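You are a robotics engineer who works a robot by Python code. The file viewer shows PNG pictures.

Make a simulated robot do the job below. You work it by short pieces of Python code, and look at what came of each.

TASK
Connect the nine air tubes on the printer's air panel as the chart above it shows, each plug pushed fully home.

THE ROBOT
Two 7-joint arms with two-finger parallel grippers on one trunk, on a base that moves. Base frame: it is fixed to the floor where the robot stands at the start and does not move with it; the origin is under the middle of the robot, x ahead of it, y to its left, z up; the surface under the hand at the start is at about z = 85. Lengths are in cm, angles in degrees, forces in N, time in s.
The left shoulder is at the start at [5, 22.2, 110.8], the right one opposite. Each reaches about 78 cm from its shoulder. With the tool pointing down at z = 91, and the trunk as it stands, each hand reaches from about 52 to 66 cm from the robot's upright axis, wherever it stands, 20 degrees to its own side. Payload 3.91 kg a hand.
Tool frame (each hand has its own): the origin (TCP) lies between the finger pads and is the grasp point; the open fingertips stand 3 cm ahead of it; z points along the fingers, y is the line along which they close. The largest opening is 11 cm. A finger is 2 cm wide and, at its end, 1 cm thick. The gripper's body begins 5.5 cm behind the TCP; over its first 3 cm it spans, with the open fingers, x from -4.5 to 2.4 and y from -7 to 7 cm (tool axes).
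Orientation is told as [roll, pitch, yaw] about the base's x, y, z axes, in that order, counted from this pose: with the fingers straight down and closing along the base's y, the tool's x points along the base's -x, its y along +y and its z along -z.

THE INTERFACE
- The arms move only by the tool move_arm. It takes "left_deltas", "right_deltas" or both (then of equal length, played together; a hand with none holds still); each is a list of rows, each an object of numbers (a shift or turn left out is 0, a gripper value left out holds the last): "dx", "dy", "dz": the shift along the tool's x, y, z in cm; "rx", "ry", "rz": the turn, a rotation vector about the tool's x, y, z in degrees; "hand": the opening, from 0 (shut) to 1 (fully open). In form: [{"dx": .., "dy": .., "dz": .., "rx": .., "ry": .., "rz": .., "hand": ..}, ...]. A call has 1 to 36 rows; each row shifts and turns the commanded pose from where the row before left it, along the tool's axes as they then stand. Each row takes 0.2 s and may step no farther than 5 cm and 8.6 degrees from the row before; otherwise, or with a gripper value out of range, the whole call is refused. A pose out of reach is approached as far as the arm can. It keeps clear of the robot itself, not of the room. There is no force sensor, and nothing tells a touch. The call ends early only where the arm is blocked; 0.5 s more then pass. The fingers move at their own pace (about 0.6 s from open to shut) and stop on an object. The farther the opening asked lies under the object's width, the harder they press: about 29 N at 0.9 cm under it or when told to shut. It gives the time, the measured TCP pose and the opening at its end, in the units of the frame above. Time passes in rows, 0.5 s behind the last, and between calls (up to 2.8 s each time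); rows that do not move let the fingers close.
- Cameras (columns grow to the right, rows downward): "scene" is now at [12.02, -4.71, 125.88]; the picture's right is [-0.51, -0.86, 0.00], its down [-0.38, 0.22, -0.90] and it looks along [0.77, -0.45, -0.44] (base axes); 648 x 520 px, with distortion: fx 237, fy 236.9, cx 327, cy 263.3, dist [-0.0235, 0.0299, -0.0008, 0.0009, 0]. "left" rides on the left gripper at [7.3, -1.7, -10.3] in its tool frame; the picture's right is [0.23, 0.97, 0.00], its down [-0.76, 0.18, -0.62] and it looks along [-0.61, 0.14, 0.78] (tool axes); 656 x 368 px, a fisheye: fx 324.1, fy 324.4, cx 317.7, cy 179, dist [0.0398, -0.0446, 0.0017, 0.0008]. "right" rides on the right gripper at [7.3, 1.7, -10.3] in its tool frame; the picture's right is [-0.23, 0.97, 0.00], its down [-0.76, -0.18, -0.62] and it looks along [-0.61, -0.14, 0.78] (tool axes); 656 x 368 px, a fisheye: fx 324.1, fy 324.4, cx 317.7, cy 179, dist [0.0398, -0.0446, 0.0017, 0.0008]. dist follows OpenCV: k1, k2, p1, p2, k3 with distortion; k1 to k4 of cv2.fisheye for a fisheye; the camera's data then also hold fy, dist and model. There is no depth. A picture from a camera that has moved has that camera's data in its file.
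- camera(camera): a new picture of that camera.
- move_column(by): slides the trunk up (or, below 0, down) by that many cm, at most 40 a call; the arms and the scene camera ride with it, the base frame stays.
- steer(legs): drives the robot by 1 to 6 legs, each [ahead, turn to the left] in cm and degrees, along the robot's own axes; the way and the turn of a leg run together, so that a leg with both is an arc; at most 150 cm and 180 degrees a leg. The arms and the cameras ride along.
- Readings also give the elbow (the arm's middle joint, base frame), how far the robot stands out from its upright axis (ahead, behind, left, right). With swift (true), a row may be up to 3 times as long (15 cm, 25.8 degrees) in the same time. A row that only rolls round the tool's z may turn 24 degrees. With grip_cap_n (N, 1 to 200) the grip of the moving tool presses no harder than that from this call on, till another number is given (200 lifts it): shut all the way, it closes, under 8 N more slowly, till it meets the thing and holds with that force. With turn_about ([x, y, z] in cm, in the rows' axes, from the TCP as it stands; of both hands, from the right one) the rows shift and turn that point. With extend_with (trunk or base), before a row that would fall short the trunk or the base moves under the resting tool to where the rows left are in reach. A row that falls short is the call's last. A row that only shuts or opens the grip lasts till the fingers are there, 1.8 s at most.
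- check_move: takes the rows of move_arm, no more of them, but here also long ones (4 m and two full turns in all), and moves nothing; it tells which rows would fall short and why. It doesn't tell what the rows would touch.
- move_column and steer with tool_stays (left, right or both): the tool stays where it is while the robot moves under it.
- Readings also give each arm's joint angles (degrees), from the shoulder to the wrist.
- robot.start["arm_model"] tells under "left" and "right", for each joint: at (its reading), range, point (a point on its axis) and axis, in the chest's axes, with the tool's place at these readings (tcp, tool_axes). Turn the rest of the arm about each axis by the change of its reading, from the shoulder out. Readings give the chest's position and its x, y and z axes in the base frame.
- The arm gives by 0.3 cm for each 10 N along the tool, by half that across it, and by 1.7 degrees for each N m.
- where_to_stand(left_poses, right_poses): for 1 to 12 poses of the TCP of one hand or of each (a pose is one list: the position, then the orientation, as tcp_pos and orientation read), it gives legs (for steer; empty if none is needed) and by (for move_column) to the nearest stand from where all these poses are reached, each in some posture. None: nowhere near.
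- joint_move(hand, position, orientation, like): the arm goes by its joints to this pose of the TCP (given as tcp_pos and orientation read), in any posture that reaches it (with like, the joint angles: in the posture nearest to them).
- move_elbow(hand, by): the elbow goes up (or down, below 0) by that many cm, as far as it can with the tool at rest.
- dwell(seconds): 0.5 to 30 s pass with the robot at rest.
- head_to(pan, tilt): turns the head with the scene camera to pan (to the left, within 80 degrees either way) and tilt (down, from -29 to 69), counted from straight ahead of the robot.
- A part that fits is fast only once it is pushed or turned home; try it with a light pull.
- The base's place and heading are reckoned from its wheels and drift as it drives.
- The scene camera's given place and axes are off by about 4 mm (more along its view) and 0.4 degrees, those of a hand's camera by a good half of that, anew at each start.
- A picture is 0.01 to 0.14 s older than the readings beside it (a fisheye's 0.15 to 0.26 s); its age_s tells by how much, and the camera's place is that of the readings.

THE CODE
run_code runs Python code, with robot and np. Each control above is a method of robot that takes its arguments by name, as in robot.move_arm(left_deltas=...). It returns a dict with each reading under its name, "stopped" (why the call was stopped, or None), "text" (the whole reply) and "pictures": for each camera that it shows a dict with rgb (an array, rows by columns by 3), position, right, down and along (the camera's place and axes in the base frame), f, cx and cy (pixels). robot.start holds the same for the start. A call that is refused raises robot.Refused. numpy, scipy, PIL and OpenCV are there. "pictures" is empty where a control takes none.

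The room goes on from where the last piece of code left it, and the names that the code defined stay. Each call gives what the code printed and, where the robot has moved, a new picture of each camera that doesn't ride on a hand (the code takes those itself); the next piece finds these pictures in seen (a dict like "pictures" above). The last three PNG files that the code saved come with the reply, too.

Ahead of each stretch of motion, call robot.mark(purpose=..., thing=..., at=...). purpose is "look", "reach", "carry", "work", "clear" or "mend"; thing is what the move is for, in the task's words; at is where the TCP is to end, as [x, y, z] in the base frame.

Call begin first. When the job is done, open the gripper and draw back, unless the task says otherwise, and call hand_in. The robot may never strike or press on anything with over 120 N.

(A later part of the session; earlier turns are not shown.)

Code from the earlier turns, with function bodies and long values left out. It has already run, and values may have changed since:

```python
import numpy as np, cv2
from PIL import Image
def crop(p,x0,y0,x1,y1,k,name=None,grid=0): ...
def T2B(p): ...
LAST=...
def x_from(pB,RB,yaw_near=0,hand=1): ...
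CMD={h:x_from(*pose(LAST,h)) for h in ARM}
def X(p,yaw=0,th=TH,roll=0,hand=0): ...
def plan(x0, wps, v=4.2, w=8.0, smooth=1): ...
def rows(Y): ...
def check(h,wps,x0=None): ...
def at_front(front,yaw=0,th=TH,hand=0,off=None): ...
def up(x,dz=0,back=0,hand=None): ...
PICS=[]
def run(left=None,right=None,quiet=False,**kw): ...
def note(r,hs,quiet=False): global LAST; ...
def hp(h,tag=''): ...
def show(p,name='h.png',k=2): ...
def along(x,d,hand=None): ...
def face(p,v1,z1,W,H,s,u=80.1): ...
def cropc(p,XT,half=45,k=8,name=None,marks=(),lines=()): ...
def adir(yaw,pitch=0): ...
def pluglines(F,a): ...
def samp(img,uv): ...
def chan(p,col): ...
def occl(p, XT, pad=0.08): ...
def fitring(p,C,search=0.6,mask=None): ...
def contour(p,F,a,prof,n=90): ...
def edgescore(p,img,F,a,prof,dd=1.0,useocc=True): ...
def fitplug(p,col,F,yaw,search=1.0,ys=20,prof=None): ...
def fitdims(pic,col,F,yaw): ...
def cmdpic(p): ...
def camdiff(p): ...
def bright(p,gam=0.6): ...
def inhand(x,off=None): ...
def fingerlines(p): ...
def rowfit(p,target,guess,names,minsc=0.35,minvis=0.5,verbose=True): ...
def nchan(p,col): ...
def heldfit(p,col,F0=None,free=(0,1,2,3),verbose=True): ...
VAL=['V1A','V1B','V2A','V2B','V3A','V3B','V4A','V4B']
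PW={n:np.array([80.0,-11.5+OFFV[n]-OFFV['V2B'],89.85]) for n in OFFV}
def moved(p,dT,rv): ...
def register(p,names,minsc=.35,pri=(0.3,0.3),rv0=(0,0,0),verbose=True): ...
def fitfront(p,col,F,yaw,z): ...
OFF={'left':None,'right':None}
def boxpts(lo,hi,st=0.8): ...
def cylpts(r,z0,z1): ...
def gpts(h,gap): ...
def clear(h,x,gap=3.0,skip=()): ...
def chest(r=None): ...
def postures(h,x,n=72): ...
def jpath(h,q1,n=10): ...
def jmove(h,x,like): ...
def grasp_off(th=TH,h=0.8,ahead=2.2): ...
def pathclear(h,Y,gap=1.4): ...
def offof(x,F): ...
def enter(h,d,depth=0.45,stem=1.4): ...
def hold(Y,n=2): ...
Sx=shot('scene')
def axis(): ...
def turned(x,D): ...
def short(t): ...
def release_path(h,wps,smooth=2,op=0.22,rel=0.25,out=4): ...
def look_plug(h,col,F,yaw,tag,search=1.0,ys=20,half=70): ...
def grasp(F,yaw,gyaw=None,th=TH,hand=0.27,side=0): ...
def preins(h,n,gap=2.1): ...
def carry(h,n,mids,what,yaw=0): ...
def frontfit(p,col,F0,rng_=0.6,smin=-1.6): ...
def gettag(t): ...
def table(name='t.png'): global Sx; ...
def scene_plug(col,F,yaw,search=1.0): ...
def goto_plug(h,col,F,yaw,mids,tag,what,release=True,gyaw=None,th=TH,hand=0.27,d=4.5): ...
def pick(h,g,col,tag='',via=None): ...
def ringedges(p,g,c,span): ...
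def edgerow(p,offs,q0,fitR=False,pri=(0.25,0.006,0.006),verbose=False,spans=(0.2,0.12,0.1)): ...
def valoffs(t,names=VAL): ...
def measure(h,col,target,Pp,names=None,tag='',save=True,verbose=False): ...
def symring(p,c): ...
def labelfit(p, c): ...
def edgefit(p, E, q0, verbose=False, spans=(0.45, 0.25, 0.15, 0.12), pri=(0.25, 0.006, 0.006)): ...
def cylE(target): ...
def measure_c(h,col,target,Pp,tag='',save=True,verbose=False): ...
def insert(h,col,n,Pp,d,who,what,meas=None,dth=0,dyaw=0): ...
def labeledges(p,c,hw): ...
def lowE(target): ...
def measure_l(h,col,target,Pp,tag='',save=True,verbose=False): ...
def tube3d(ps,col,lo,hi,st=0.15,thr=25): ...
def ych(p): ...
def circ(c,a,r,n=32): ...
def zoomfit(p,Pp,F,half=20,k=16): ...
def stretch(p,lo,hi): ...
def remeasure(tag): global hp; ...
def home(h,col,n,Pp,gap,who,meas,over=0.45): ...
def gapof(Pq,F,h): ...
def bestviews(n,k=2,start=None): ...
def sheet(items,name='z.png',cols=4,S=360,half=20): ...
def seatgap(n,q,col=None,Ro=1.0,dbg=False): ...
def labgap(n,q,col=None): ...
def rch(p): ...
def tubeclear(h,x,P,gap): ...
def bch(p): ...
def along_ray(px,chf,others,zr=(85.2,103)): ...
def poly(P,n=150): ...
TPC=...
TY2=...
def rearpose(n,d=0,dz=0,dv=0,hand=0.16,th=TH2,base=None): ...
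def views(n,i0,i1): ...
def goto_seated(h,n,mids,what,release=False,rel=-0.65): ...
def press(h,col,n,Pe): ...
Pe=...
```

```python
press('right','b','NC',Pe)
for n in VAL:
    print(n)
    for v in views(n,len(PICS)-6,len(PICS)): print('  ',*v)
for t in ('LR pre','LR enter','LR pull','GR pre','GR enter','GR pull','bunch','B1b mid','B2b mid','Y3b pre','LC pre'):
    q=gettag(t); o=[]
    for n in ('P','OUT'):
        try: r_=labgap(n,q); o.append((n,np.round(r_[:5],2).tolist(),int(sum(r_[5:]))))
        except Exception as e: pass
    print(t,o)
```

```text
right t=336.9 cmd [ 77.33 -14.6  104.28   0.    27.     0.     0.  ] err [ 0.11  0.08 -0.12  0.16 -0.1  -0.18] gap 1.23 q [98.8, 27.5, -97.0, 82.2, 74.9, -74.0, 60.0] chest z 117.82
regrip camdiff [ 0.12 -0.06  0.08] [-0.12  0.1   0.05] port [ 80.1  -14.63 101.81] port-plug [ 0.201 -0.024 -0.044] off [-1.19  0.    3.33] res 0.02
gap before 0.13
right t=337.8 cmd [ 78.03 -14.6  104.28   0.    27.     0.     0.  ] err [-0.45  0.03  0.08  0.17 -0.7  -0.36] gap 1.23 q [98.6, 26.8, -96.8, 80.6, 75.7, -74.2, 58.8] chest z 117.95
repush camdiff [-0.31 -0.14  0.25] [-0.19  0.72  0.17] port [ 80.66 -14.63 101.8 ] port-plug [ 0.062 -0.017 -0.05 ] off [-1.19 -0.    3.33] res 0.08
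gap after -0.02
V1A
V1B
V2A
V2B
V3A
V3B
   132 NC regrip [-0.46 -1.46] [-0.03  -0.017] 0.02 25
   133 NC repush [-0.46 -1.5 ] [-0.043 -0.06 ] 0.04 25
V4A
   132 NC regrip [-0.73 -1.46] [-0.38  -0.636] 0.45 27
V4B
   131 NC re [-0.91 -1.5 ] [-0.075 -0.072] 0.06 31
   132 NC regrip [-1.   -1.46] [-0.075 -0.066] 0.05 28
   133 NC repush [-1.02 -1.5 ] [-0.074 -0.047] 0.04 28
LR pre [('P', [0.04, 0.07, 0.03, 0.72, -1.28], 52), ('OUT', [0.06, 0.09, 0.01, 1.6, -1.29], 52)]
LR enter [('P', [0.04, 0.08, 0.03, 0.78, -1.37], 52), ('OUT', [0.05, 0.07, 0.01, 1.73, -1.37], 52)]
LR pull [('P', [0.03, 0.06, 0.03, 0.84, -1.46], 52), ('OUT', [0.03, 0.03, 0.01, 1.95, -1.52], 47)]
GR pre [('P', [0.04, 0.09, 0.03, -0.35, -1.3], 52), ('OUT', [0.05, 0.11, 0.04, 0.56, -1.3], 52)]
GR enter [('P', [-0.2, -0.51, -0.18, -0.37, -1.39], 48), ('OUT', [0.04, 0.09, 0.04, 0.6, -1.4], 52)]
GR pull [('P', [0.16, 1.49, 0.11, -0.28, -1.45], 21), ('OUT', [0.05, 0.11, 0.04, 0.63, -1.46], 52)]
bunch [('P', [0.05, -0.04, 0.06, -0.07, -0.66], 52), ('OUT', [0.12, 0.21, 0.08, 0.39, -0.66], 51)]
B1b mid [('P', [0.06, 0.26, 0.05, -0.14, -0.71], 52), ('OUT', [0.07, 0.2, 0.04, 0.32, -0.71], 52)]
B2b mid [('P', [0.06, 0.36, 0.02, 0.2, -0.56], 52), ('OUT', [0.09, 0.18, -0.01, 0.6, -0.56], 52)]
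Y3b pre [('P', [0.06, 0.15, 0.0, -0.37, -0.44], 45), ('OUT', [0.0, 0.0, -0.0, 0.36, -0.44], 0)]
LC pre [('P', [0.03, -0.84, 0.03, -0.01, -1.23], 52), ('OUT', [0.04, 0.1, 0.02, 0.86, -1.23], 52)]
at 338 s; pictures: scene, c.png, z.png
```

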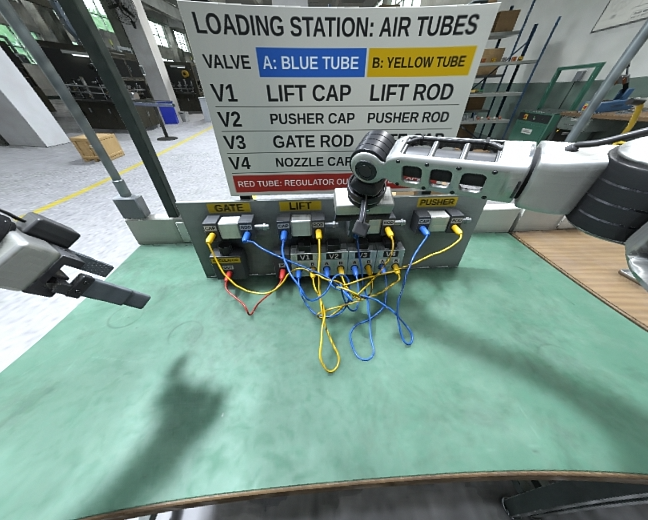

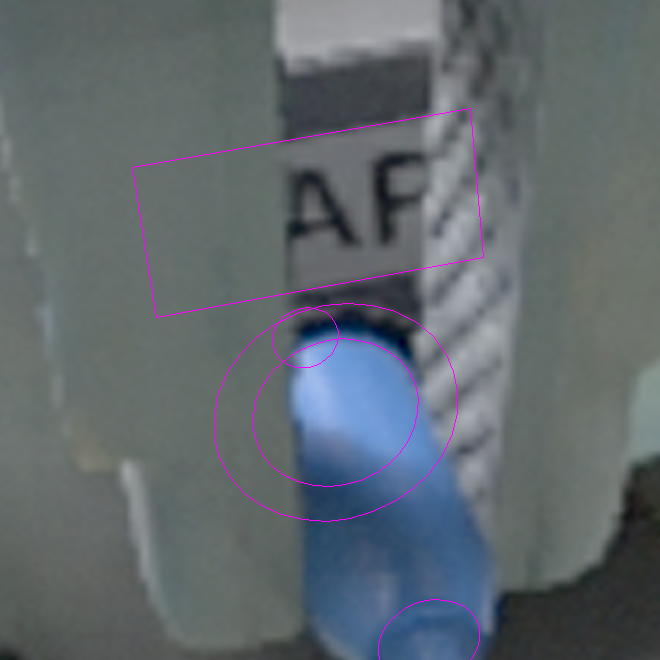

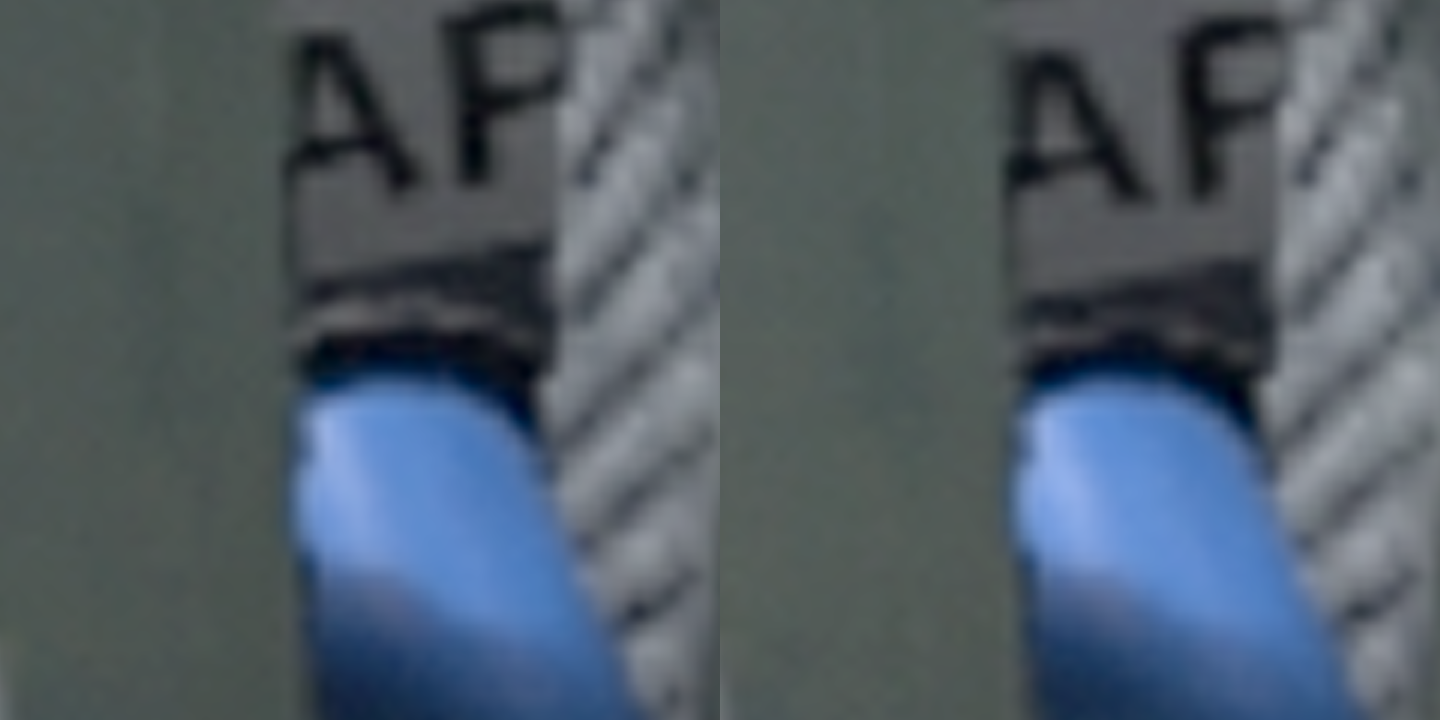

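```python
for n,i0 in (('V3A',32),('V4A',18),('V2A',42),('V1A',81)):
    print(n)
    for v in views(n,i0,len(PICS)): print('  ',*v)
N=len(PICS)
sheet([('V4A',N-1),('V4A',N-3),('V3B',N-1),('V4B',N-1),('V3A',N-1),('V3A',121),('V2A',121),('V4A',121),('V2A',N-1),('V1A',N-1),('V1B',N-1),('V2B',N-1)],half=16,S=384)
```

```text
V3A
   36 V3B pull [ 0.17 -0.59] [ 0.014 -0.062] 0.1 16
   39 V2A pre [-0.58 -0.53] [-0.072 -0.023] 0.09 20
   40 V2A enter [-0.64 -0.58] [-0.071 -0.04 ] 0.09 19
   41 V2A pull [-0.68 -0.62] [-0.081 -0.043] 0.1 18
   44 NC pre [-0.15 -1.21] [-0.039 -0.08 ] 0.07 26
   45 NC pre2 [-0.15 -1.21] [-0.027 -0.098] 0.08 26
   48 Y2b pre [-0.52 -0.43] [-0.075 -0.02 ] 0.1 23
   78 V1A pre [-1.05 -0.52] [-0.132  0.029] 0.09 25
   85 V1B pre [-0.6  -0.52] [-0.07  -0.014] 0.08 21
   86 V1B enter [-0.67 -0.57] [-0.08  -0.021] 0.08 20
   87 V1B pull [-0.7  -0.61] [-0.078 -0.036] 0.09 19
   121 LC pre [-1.21 -1.26] [-0.151 -0.045] 0.08 32
   124 V4B re [ 0.46 -0.14] [0.047 0.028] 0.08 23
   125 V4B re2 [ 0.5  -0.09] [0.036 0.021] 0.06 22
V4A
   25 V4B pull [ 0.14 -0.58] [ 0.018 -0.004] 0.01 17
   28 V3A pre [-0.59 -0.53] [-0.56  -0.331] 0.8 20
   29 V3A pre2 [-0.59 -0.53] [-0.563 -0.311] 0.79 20
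   30 V3A enter [-0.64 -0.57] [-0.056  0.035] 0.02 19
   31 V3A pull [-0.66 -0.59] [-0.536 -0.337] 0.7 19
   44 NC pre [-0.62 -1.21] [-0.051 -0.037] 0.04 28
   45 NC pre2 [-0.62 -1.21] [-0.042 -0.023] 0.03 28
   46 NC enter [-0.68 -1.31] [-0.041 -0.034] 0.03 27
   47 NC pull [-0.71 -1.36] [-0.051 -0.05 ] 0.04 26
   60 NR pre [-0.11 -1.26] [-0.023 -0.025] 0.02 26
   78 V1A pre [-1.52 -0.52] [-0.039 -0.007] 0.02 30
   79 V1A enter [-1.68 -0.57] [-0.053 -0.006] 0.03 30
   117 B2b2 pre [ 0.04 -0.34] [ 0.009 -0.034] 0.1 24
   126 V4B press [ 0.11 -0.1 ] [ 0.06  -0.014] 0.37 19
   127 V4B after [ 0.96 -0.27] [-0.059 -0.026] -0.05 30
   132 NC regrip [-0.73 -1.46] [-0.38  -0.636] 0.45 27
V2A
   65 P pre [-0.85 -0.52] [-0.071  0.013] 0.05 23
   66 P pre2 [-0.85 -0.52] [-0.065  0.015] 0.05 23
   71 Rb pre [-0.74 -0.24] [-0.073  0.025] 0.08 24
   72 Rb grasp [-0.46 -0.13] [-0.093  0.031] 0.17 21
   78 V1A pre [-0.58 -0.52] [-0.057 -0.016] 0.07 20
   79 V1A enter [-0.64 -0.57] [-0.057  0.003] 0.05 19
   80 V1A pull [-0.67 -0.6 ] [-0.523 -0.343] 0.68 19
   87 V1B pull [-0.15 -0.61] [-0.024 -0.028] 0.05 16
   95 LR pre [-0.01 -1.27] [-0.015 -0.044] 0.03 26
   121 LC pre [-0.73 -1.26] [-0.042 -0.027] 0.03 28
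   122 LC enter [-0.81 -1.37] [-0.058 -0.017] 0.03 28
   123 LC pull [-0.84 -1.44] [-0.065 -0.014] 0.03 27
V1A
   88 OUT re [-1.08 -0.71] [-0.601 -0.287] 0.51 25
   89 OUT regrip [-1.19 -0.59] [-0.652 -0.173] 0.5 23
   95 LR pre [ 0.46 -1.27] [ 0.012 -0.013] 0.01 27
   96 LR enter [ 0.51 -1.36] [ 0.043 -0.012] 0.02 26
   97 LR pull [ 0.54 -1.47] [ 0.022 -0.045] 0.03 26
at 338 s; pictures: z.png
```

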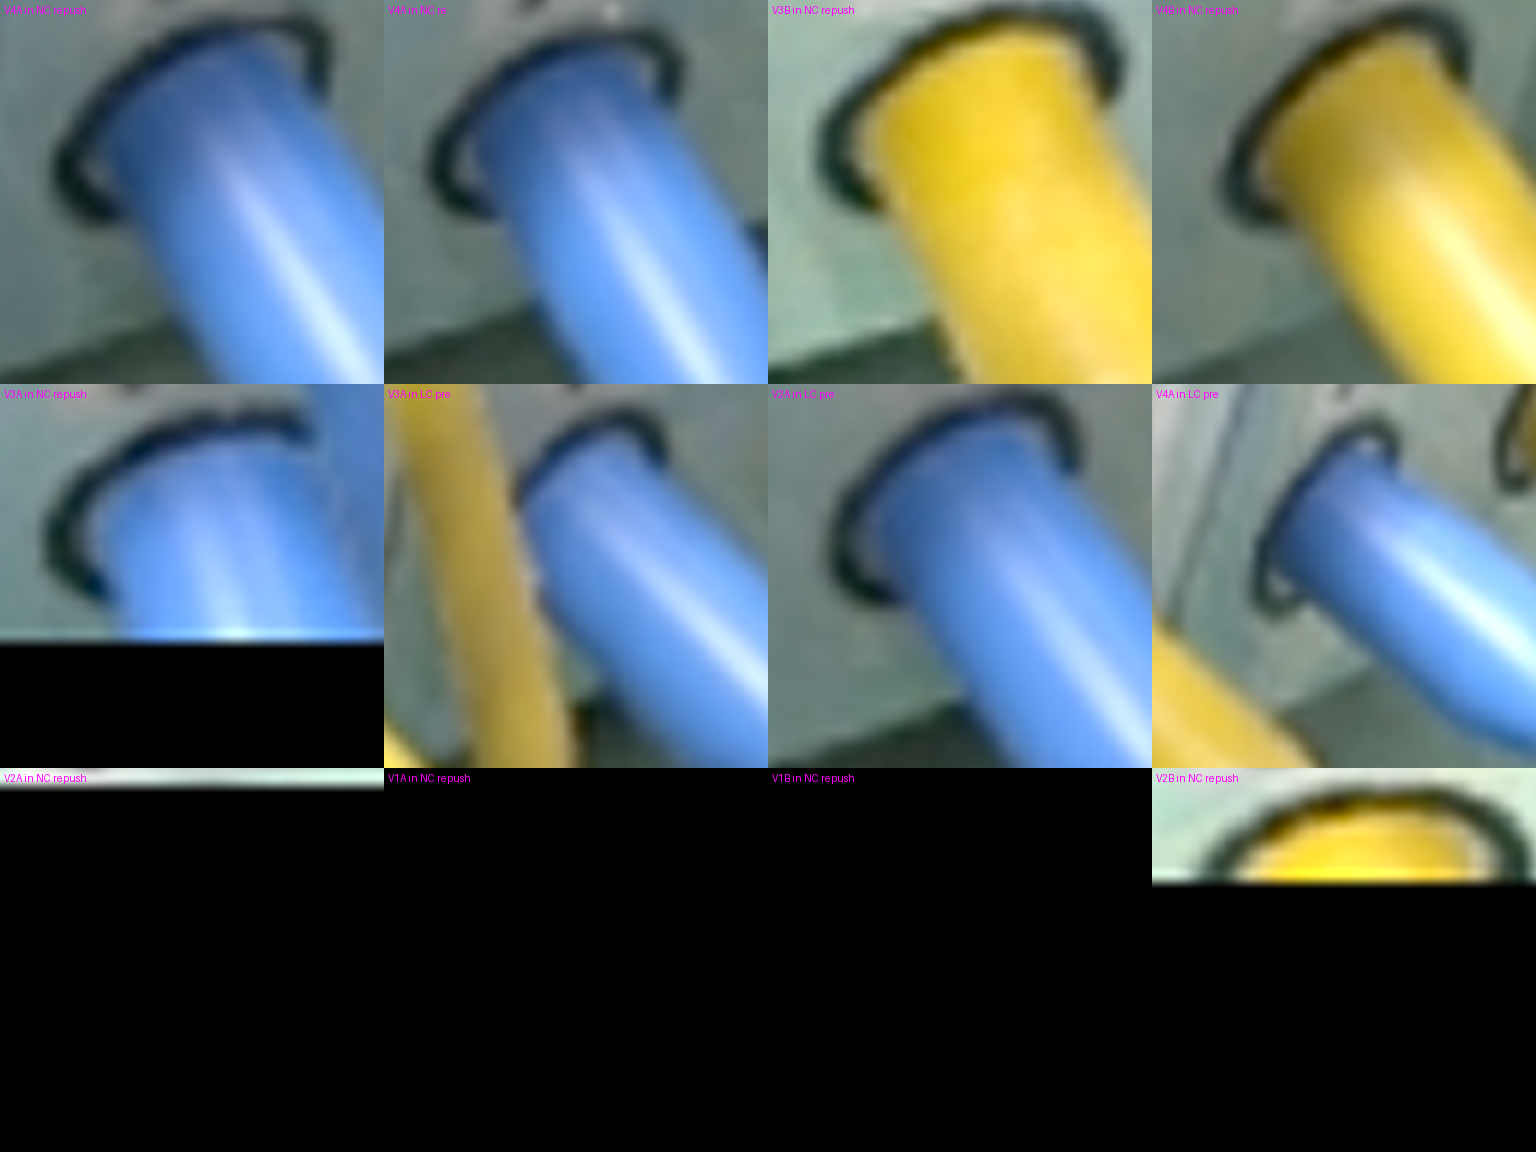

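```python
Y,w=release_path('right',[X([68,-22,111],6,27,0,.6),X([60,-38,109],22,28,0,1.0)],rel=-0.5)
c=check('right',w); pcl=pathclear('right',Y[5:],6); print(len(Y),pcl,short(c))
if 'every row' in c and pcl[0]>0.8:
    robot.mark(purpose='clear',thing='air panel, all tubes connected',at=list(T2B(w[-1][:3])))
    run(right=hold(Y,2)); q=hp('right','final R'); show(q); table(); crop(Sx,180,185,500,385,5,name='c.png')
    ql=hp('left','final L'); print(LAST['left_finger_gap'],LAST['right_finger_gap'])
    Image.fromarray(q['rgb'][::-1,::-1][110:368,60:460]).resize((1600,1032),Image.BICUBIC).save('z.png')
```

```text
14 (3.22, 'NC', 0) 9 rows: every row is in reach
right t=340.9 cmd [ 60. -38. 109.  22.  28.   0.   1.] err [ 0.07  0.12 -0.06  0.2   0.    0.09] gap 10.81 q [106.6, 87.6, -90.2, 120.3, 92.4, -76.4, 14.0] chest z 117.69
10.96 10.81
at 341 s; pictures: scene, t.png, c.png, z.png
```

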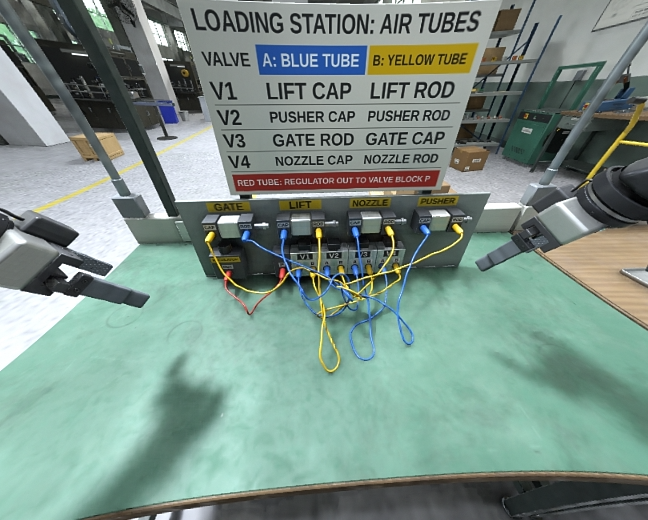

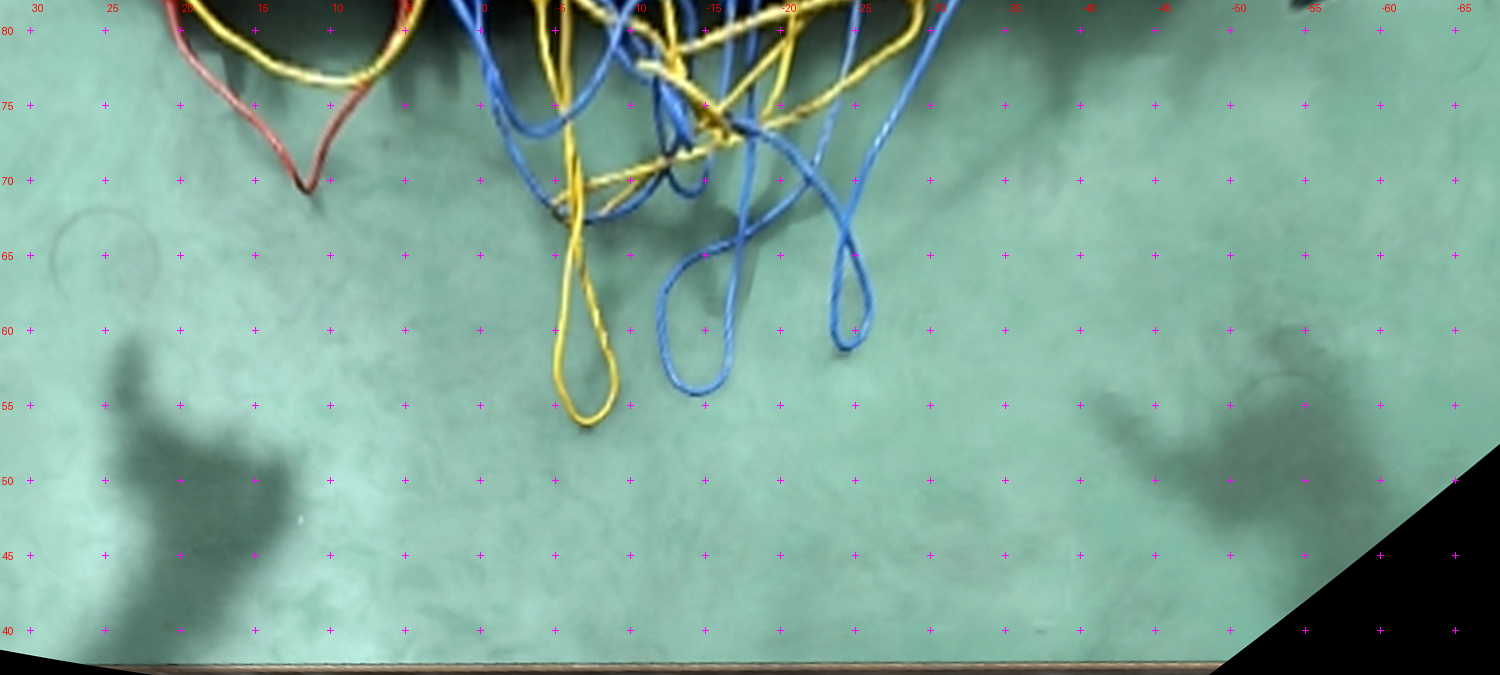

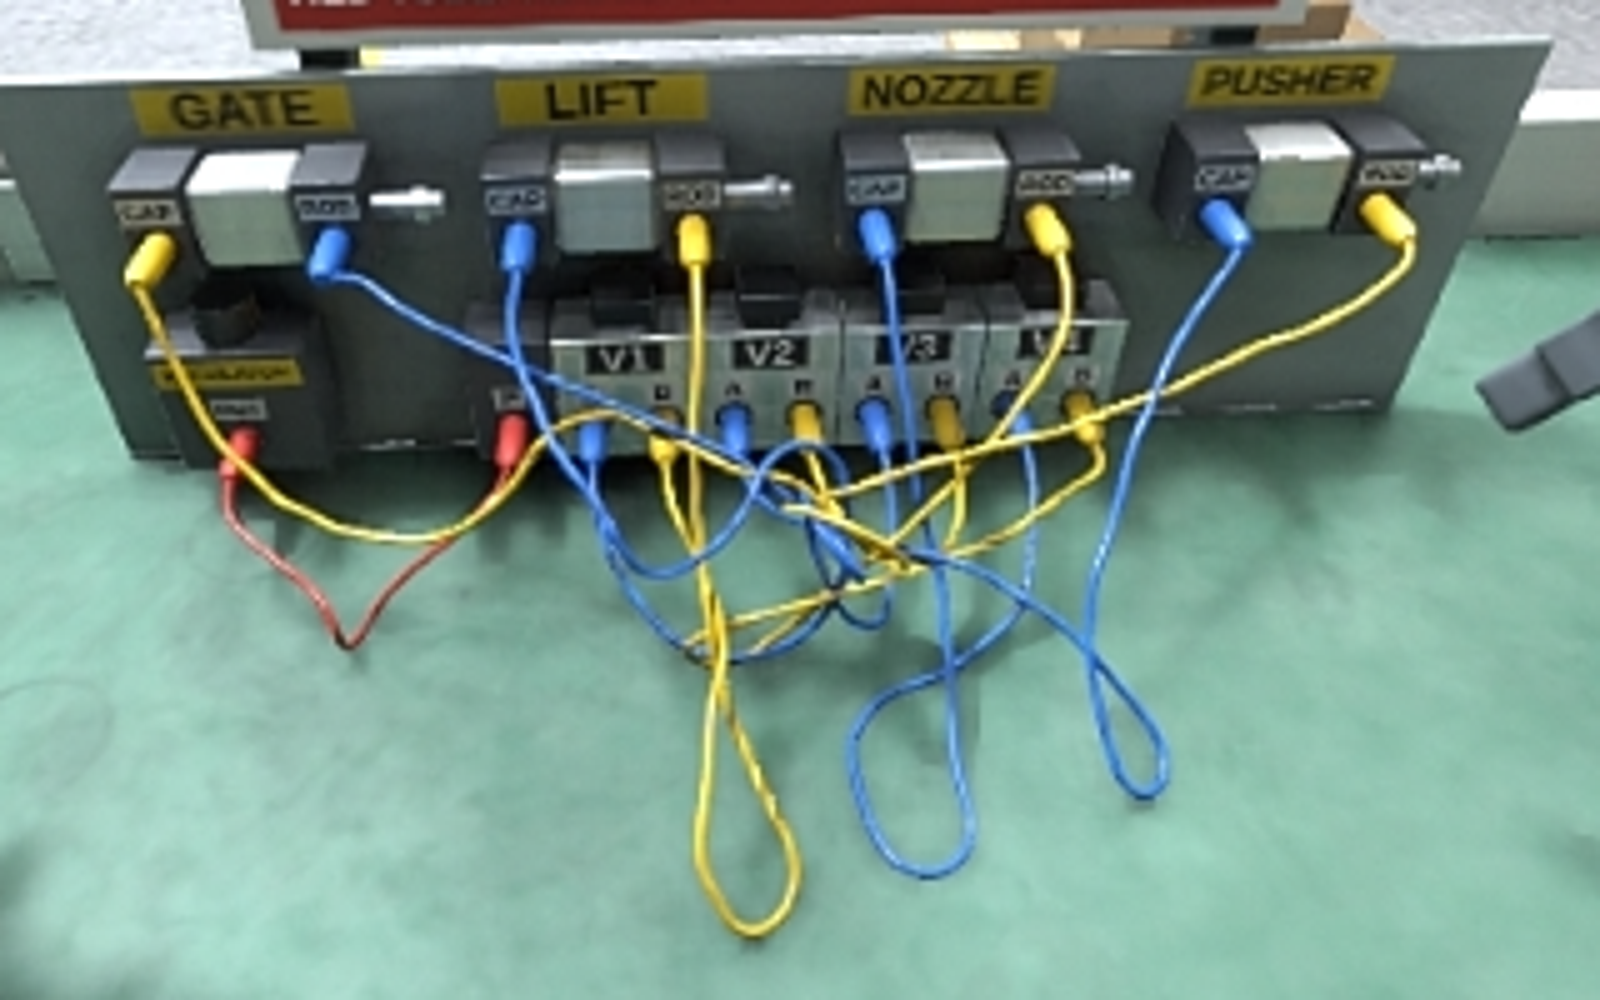

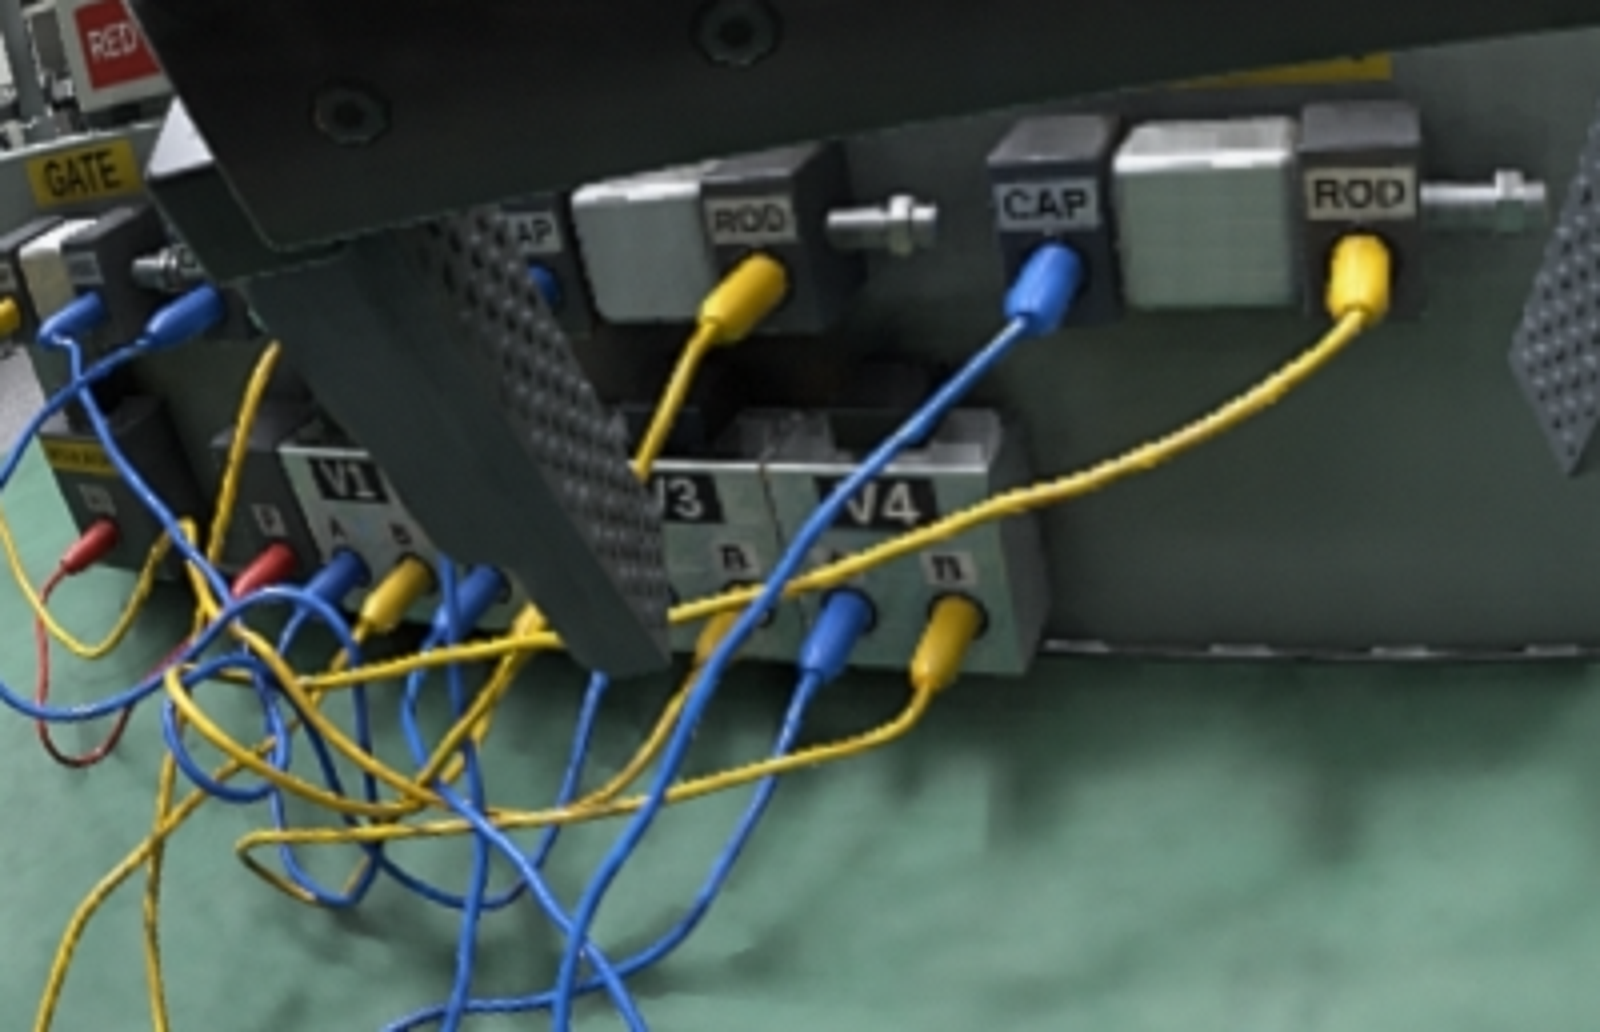

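Request:
hand_in()

```text
Handed in.
```

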